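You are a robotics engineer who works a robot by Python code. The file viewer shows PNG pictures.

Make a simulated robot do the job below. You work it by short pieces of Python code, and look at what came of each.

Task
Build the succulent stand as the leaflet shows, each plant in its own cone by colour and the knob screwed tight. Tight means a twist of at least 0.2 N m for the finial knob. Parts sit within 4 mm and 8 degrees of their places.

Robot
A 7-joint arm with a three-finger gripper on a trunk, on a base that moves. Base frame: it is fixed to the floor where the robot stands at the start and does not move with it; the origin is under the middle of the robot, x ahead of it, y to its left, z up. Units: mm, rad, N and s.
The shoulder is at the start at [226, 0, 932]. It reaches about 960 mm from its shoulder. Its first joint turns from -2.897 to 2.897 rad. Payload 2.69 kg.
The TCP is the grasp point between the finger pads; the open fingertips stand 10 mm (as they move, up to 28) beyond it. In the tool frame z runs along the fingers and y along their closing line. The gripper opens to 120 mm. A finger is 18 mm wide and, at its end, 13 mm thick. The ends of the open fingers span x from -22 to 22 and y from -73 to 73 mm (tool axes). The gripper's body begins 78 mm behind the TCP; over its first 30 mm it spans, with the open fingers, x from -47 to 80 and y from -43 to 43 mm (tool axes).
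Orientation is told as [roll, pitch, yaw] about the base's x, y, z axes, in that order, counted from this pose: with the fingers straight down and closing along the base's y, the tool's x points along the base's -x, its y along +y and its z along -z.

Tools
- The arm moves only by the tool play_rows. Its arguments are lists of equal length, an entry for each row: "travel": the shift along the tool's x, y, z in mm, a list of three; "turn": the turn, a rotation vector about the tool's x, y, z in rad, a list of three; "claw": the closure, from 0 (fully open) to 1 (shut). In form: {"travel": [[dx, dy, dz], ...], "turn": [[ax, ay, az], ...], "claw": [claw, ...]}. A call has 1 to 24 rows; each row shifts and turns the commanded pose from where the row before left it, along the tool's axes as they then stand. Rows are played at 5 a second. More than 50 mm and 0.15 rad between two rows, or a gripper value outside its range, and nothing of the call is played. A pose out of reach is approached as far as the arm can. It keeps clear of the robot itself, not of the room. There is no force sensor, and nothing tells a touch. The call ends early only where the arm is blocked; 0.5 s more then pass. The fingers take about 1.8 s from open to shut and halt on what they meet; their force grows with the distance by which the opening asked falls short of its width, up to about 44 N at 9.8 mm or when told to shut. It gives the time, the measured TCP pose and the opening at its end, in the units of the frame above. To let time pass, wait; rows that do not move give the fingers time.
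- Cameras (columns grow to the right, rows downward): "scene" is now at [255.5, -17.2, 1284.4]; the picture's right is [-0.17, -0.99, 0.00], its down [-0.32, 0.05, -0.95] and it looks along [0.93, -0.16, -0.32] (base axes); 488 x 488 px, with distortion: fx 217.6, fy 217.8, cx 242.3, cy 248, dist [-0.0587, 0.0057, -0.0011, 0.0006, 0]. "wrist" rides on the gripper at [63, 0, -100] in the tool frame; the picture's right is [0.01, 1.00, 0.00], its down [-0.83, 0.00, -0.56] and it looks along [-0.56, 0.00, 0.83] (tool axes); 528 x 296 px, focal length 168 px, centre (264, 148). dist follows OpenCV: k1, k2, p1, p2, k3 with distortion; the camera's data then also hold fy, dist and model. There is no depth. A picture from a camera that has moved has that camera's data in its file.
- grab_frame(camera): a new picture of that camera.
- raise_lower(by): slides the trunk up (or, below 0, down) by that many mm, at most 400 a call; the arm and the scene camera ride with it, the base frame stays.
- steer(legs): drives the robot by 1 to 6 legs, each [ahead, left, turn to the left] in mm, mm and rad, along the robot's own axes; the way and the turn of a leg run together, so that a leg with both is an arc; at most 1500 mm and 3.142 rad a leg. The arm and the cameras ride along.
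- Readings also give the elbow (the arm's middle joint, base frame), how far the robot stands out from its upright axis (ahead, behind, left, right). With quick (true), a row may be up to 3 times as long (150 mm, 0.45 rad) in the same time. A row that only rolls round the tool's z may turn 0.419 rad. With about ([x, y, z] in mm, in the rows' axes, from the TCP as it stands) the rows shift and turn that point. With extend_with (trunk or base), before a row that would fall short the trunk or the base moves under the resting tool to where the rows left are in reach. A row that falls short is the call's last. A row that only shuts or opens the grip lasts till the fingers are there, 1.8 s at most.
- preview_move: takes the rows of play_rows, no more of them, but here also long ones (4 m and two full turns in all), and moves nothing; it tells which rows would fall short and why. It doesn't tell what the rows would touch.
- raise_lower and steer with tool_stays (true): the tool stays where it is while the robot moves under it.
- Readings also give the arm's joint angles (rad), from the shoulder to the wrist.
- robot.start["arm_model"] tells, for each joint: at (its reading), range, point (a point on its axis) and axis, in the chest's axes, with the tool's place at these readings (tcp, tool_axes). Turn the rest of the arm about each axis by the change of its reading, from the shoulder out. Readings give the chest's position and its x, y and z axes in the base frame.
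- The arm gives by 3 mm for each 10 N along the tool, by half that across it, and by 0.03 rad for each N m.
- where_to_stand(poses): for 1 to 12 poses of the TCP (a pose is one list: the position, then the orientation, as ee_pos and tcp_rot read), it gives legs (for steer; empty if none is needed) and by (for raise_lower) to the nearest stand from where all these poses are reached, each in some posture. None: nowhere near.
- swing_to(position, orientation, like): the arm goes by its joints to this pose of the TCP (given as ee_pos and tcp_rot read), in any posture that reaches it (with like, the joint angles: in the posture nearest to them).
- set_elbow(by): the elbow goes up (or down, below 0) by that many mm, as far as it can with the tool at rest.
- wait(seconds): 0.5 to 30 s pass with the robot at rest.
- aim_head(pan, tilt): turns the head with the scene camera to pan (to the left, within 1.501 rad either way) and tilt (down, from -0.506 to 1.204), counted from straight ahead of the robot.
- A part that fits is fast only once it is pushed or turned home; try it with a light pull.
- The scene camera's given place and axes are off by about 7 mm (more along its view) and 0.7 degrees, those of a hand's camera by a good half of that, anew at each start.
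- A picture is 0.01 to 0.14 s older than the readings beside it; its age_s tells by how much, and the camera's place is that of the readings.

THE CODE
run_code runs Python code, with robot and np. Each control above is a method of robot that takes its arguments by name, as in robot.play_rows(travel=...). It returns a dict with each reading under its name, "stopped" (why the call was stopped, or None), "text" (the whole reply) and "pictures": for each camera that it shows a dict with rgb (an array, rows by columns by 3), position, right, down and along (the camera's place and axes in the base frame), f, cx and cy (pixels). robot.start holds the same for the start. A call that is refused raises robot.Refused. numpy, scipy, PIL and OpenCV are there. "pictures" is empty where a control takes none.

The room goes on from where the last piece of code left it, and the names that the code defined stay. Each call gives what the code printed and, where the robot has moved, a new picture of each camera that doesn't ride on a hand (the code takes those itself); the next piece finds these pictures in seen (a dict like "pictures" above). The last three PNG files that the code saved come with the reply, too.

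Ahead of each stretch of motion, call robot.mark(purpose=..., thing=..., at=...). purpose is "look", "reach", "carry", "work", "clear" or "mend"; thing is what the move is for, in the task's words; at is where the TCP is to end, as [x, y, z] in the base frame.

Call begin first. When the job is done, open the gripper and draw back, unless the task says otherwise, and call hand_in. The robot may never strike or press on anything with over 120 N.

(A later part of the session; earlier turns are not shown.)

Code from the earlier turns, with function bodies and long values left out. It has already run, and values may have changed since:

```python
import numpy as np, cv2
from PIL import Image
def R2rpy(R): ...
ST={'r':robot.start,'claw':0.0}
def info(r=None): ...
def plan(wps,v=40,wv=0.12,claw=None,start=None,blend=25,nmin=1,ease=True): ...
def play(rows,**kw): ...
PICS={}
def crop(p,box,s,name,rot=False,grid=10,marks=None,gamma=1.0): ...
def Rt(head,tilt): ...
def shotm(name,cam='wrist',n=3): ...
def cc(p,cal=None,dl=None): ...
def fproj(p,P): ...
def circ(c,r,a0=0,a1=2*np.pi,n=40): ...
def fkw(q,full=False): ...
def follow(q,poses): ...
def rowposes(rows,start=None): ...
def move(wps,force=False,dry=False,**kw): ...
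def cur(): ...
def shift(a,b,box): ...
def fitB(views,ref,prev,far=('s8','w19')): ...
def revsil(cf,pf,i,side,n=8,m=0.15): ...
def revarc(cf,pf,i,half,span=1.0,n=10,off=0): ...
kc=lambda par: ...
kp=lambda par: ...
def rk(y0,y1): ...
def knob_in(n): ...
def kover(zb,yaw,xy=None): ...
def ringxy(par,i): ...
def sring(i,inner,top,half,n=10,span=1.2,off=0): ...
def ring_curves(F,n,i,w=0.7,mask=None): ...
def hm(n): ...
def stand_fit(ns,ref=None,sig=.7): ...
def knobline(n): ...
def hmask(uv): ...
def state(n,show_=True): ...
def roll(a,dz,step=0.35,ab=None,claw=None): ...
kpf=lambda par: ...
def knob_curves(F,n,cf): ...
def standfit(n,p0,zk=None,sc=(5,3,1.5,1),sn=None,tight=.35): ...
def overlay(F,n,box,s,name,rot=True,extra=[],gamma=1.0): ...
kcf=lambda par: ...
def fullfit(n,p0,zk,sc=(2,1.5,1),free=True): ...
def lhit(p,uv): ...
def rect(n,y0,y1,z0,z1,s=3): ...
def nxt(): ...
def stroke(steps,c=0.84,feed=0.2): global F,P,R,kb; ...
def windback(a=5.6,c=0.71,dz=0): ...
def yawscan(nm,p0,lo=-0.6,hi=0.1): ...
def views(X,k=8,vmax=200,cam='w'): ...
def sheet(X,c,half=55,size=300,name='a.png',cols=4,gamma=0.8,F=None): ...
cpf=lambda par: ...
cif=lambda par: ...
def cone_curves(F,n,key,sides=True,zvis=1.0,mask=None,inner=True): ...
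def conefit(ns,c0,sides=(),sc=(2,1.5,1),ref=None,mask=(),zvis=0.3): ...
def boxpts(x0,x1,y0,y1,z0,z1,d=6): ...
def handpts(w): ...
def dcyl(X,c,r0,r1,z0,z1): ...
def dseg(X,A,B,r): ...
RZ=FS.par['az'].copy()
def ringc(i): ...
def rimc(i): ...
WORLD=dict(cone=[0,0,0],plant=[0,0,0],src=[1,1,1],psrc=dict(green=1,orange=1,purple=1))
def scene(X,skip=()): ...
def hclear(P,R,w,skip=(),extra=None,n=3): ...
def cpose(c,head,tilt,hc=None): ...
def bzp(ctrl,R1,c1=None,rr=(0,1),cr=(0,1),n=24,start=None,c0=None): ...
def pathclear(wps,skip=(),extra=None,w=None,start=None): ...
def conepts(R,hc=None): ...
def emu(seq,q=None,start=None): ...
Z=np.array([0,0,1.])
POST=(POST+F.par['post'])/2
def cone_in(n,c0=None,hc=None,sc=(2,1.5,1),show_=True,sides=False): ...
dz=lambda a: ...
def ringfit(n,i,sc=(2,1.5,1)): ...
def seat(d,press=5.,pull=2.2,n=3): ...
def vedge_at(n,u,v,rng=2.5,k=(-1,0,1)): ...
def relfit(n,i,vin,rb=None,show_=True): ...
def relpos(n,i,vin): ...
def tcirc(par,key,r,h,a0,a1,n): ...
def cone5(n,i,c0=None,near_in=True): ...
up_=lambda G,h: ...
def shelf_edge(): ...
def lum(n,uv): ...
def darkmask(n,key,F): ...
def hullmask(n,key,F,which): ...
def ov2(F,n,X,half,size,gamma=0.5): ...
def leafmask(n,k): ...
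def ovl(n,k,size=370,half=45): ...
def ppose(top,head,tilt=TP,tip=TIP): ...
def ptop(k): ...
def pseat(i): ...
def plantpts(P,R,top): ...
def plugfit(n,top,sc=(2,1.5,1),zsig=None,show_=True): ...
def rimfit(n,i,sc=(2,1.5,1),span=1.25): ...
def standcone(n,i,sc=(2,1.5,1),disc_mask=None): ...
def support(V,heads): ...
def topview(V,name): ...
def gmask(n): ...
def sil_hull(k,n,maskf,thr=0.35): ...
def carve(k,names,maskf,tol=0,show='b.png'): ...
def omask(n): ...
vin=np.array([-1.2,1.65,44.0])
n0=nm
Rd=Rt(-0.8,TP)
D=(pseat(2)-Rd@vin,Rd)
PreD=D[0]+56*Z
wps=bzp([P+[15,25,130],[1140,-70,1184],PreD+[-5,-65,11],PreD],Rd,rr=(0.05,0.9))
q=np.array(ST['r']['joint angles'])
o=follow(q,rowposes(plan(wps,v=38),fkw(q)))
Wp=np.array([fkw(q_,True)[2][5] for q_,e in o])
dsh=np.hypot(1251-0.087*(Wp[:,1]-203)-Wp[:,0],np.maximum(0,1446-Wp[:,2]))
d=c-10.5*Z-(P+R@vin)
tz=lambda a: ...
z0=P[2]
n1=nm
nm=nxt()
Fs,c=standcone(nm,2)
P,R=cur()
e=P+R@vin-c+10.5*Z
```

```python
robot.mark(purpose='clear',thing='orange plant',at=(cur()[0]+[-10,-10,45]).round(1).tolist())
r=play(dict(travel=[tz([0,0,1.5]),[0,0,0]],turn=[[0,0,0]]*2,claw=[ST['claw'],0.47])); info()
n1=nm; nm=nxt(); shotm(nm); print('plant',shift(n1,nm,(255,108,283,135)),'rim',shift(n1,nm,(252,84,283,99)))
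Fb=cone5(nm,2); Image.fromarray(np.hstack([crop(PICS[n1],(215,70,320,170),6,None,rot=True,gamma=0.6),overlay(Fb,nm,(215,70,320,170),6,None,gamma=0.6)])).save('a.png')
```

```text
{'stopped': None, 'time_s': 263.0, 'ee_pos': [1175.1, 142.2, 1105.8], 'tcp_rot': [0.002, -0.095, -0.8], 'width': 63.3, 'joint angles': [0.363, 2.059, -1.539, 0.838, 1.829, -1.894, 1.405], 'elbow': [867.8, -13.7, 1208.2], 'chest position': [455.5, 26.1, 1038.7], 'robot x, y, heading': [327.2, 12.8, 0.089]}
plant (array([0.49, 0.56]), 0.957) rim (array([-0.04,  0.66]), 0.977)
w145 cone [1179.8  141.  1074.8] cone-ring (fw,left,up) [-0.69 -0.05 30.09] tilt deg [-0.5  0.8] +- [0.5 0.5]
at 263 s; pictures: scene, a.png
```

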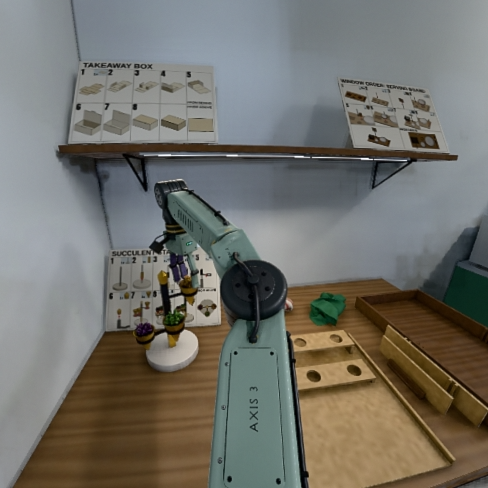

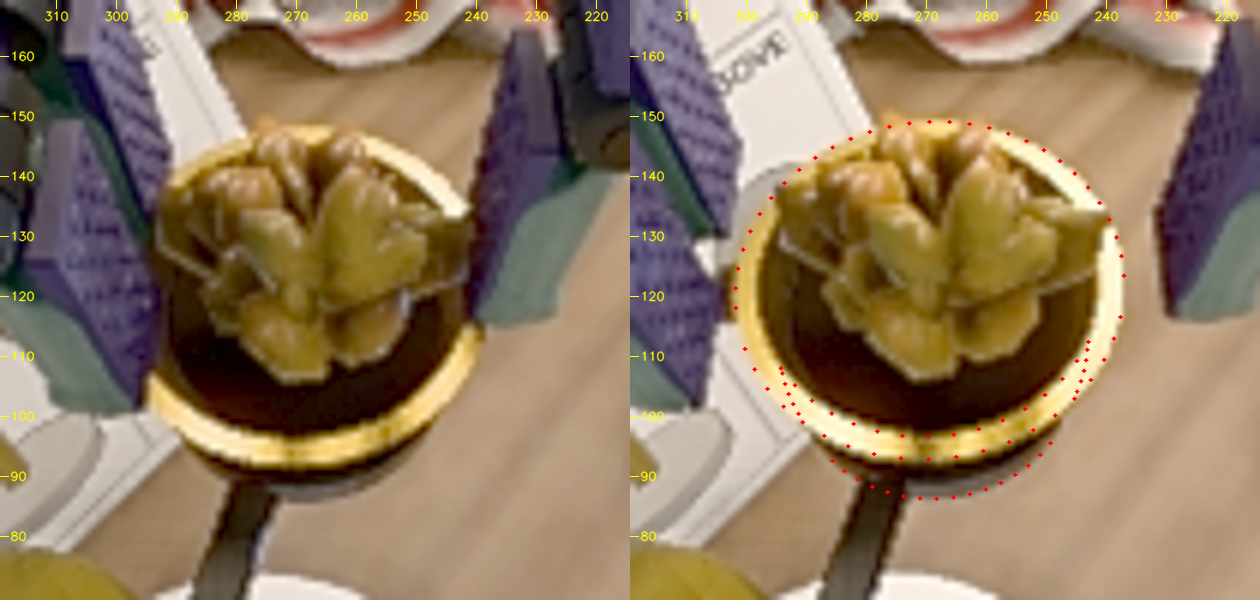

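```python
WORLD['plant'][2]=1
P,R=cur(); P1=P+[3,-3,30]; End=np.array([985,-15,1110.]); Re=Rt(0.25,0.35)
wps=[(P1,R,ST['claw'])]+bzp([P+[12,-30,70],P+[-60,-150,55],End],Re,0.0,rr=(0.15,1.0),cr=(0.25,1.0),start=(P1,R))
pc=pathclear(wps,skip=('cone2',)); print(pc)
q=np.array(ST['r']['joint angles']); o=follow(q,rowposes(plan(wps,v=38),fkw(q))); Wp=np.array([fkw(q_,True)[2][5] for q_,e in o])
dsh=np.hypot(1251-0.087*(Wp[:,1]-203)-Wp[:,0],np.maximum(0,1446-Wp[:,2])); print(dsh.min().round())
robot.mark(purpose='clear',thing='finished succulent stand',at=End.tolist())
if pc[0][0]>=4 and [n for d,n in pc if d<18 and n not in('plant2','ring2')]==[] and dsh.min()>90:
    r=move(wps,v=38)
    nm=nxt(); shotm(nm); sn='s'+nm[1:]; shotm(sn,'scene')
    crop(PICS[nm],(0,0,528,296),2.5,'a.png',rot=True,grid=50); crop(PICS[sn],(120,255,220,385),8,'b.png')
```

```text
[(3, 'plant2'), (28, 'post'), (33, 'ring2'), (38, 'bar2'), (66, 'plant1')]
114.0
at 263 s; pictures: none, as the robot has not moved
```

```python
r=move(wps,v=38)
nm=nxt(); shotm(nm); sn='s'+nm[1:]; shotm(sn,'scene')
crop(PICS[nm],(0,0,528,296),2.5,'a.png',rot=True,grid=50); crop(PICS[sn],(120,255,220,385),8,'b.png')
```

```text
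rows 12 clear table/post/wall [146. 110. 239.] min elbow z 1160.0 end q [ 1.31  1.85 -0.93  1.94  1.9  -1.75  0.62] err 0.0
{'stopped': None, 'time_s': 265.9, 'ee_pos': [985.0, -16.2, 1114.4], 'tcp_rot': [-0.002, -0.341, 0.253], 'width': 119.9, 'joint angles': [1.299, 1.848, -0.916, 1.929, 1.888, -1.77, 0.627], 'elbow': [705.3, -272.3, 1156.5], 'chest position': [455.3, 26.6, 1037.5], 'robot x, y, heading': [327.2, 12.8, 0.089]}
at 266 s; pictures: scene, a.png, b.png
```

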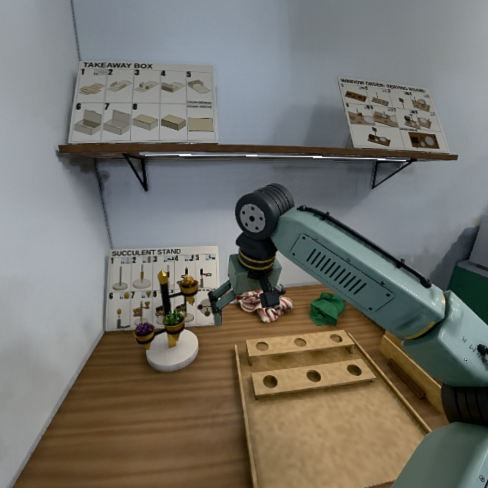

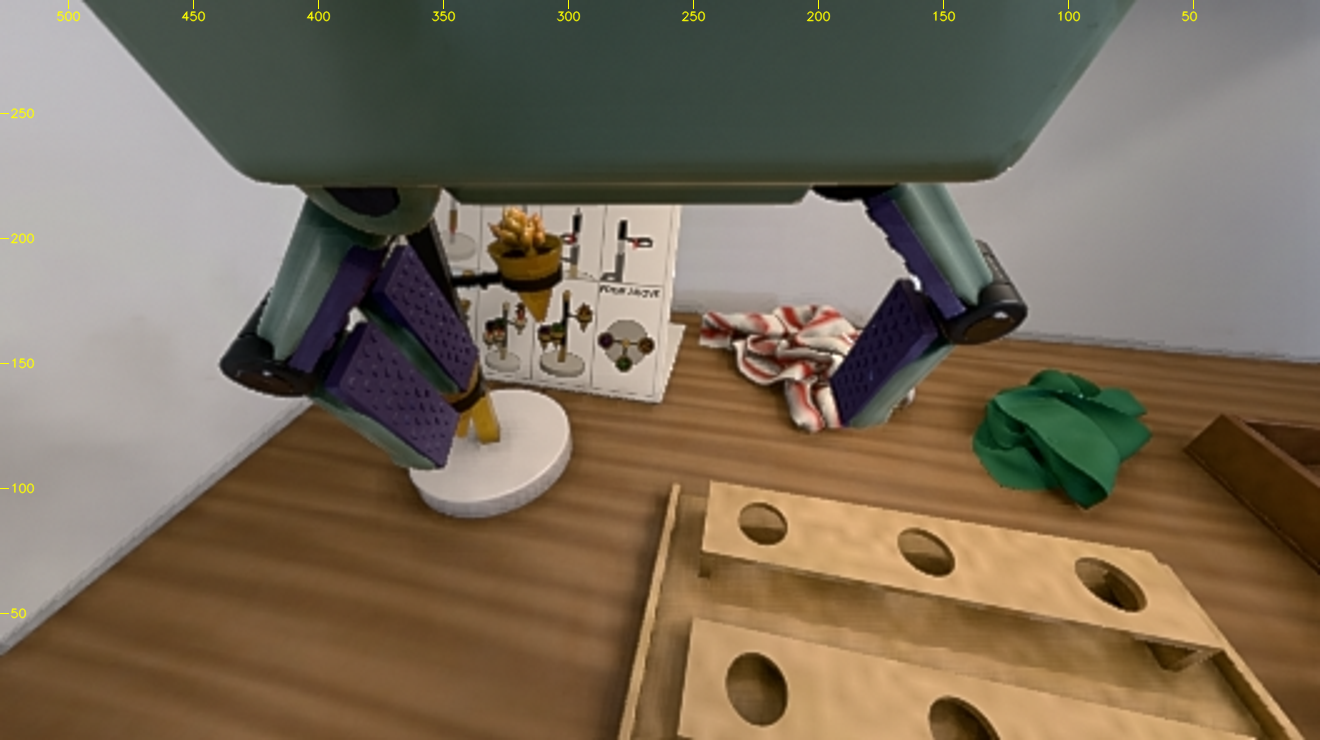

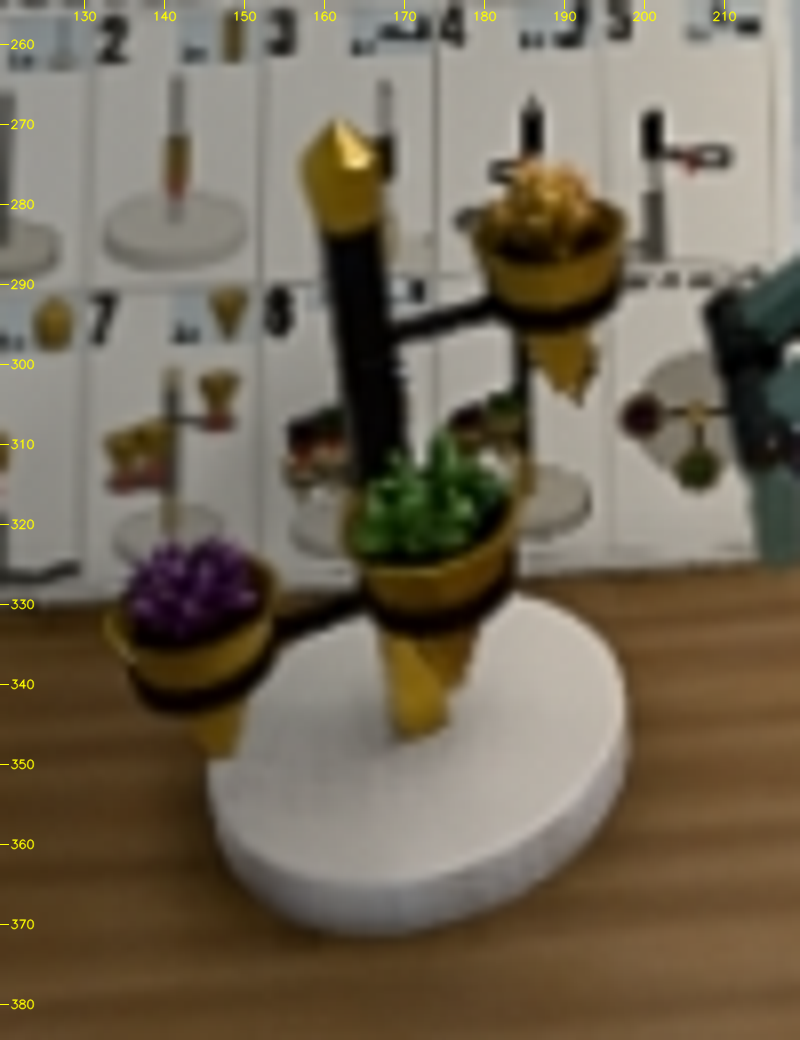

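```python
def cone_lines(p,i):
    c=rimc(i); out=[(fproj(p,circ(c,29.9)[0]),(0,255,255),'l'),(fproj(p,circ(c-70.2*Z,3.6)[0]),(0,255,255),'l')]
    for sd in(1,-1): out.append((fproj(p,revsil(lambda par:c,lambda par:[(3.6,-70.2),(29.9,0)],0,sd,4,0.0)({},p)[0]),(0,255,255),'l'))
    return out
shotm(sn,'scene',n=6); p=cc(PICS[sn]); mk=sum([cone_lines(p,i) for i in range(3)],[])+[(fproj(p,circ(np.r_[POST[:2],873.4],79.6)[0]),(0,255,255),'l')]
a=crop(PICS[sn],(125,262,210,378),7,None,marks=mk,gamma=0.75)
p=cc(PICS[nm]); b=crop(PICS[nm],(290,160,345,218),14,None,rot=True,marks=cone_lines(p,2),gamma=0.75)
Image.fromarray(np.hstack([a,b[:a.shape[0]] if b.shape[0]>=a.shape[0] else np.pad(b,((0,a.shape[0]-b.shape[0]),(0,0),(0,0)))])).save('a.png')
# leaflet's finished picture, rectified
Xf=lhit(cc(PICS['w119']),(191,72)); Xa=lhit(cc(PICS['w109']),(196,148))
Image.fromarray(np.hstack([rect('w119',Xf[1]-50,Xf[1]+50,Xf[2]-60,Xf[2]+60,4),rect('w95',Xa[1]-50,Xa[1]+50,Xa[2]-60,Xa[2]+60,4)])).save('b.png')
d=np.abs(PICS[sn]['rgb']-PICS['s8']['rgb']).mean(2); Image.fromarray(np.hstack([PICS['s8']['rgb'].astype(np.uint8),PICS[sn]['rgb'].astype(np.uint8),np.repeat(np.clip(d*4,0,255).astype(np.uint8)[...,None],3,2)])).save('c.png')
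print(RZ-RZ[0], POST)
```

```text
[  0.     55.213 109.459] [1146.502  203.169    0.486]
at 266 s; pictures: a.png, b.png, c.png
```

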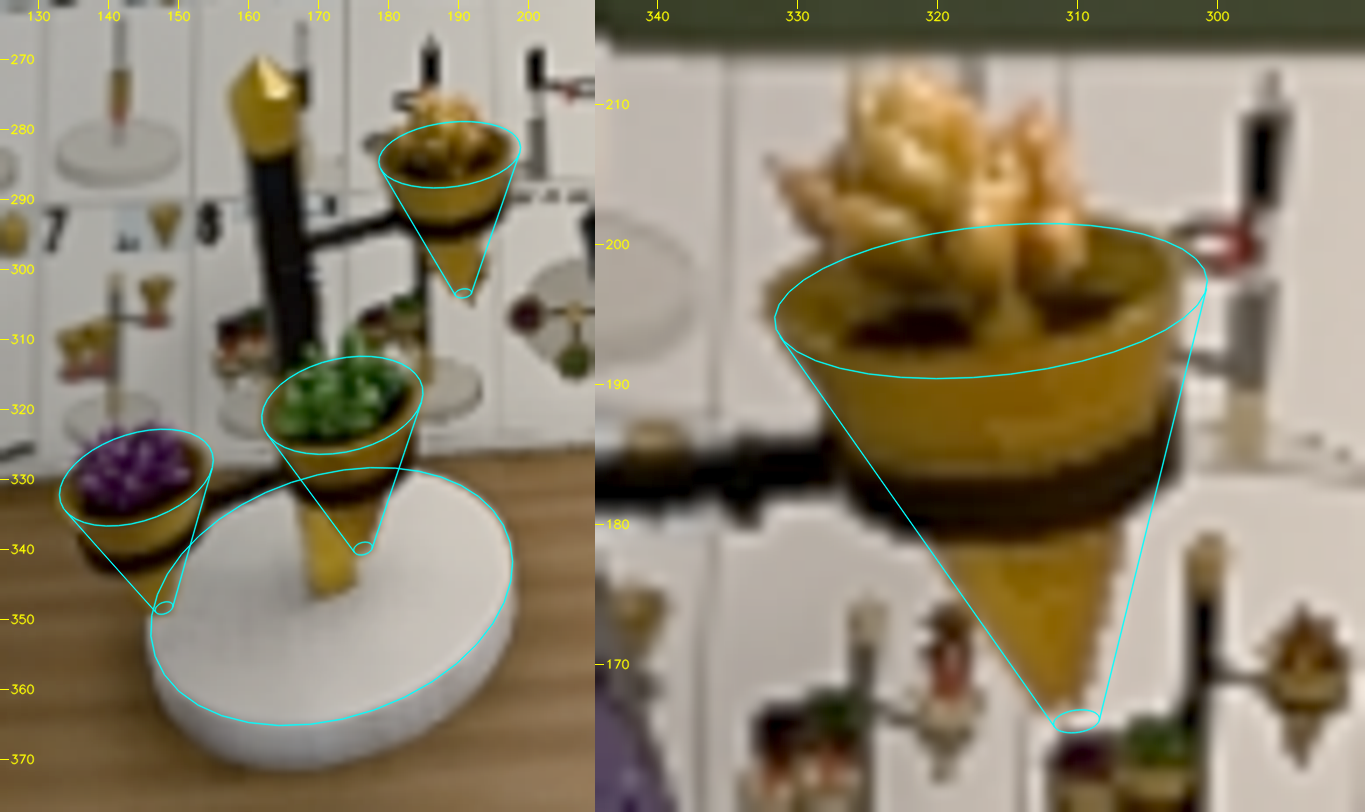

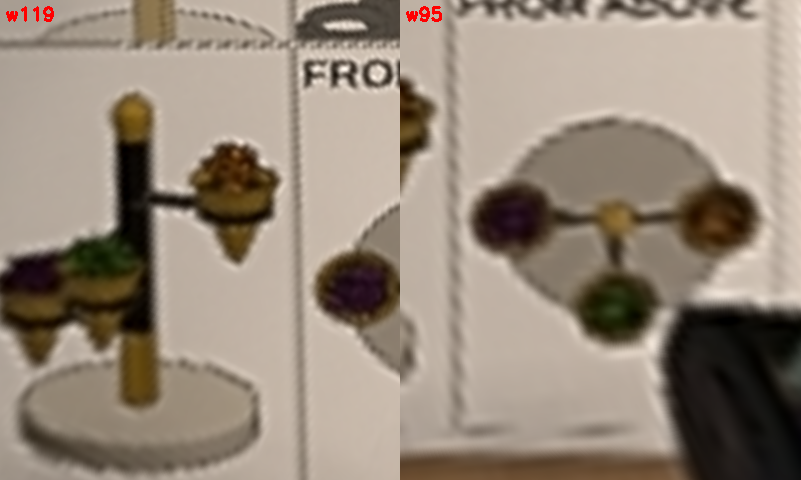

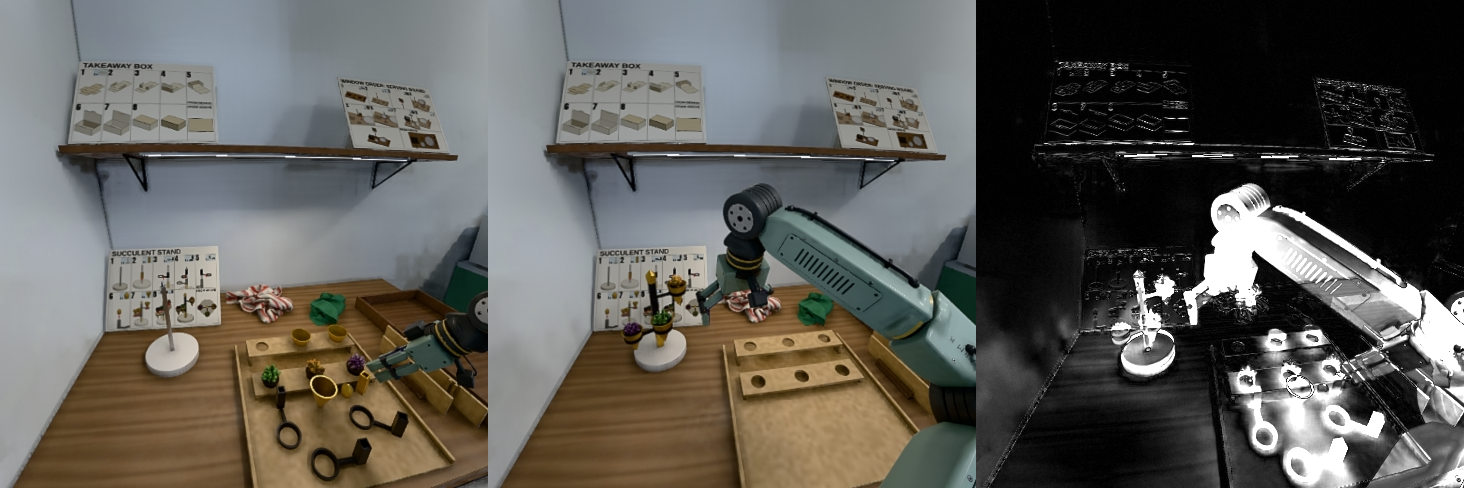

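Request:
hand_in()

```text
Handed in.
```

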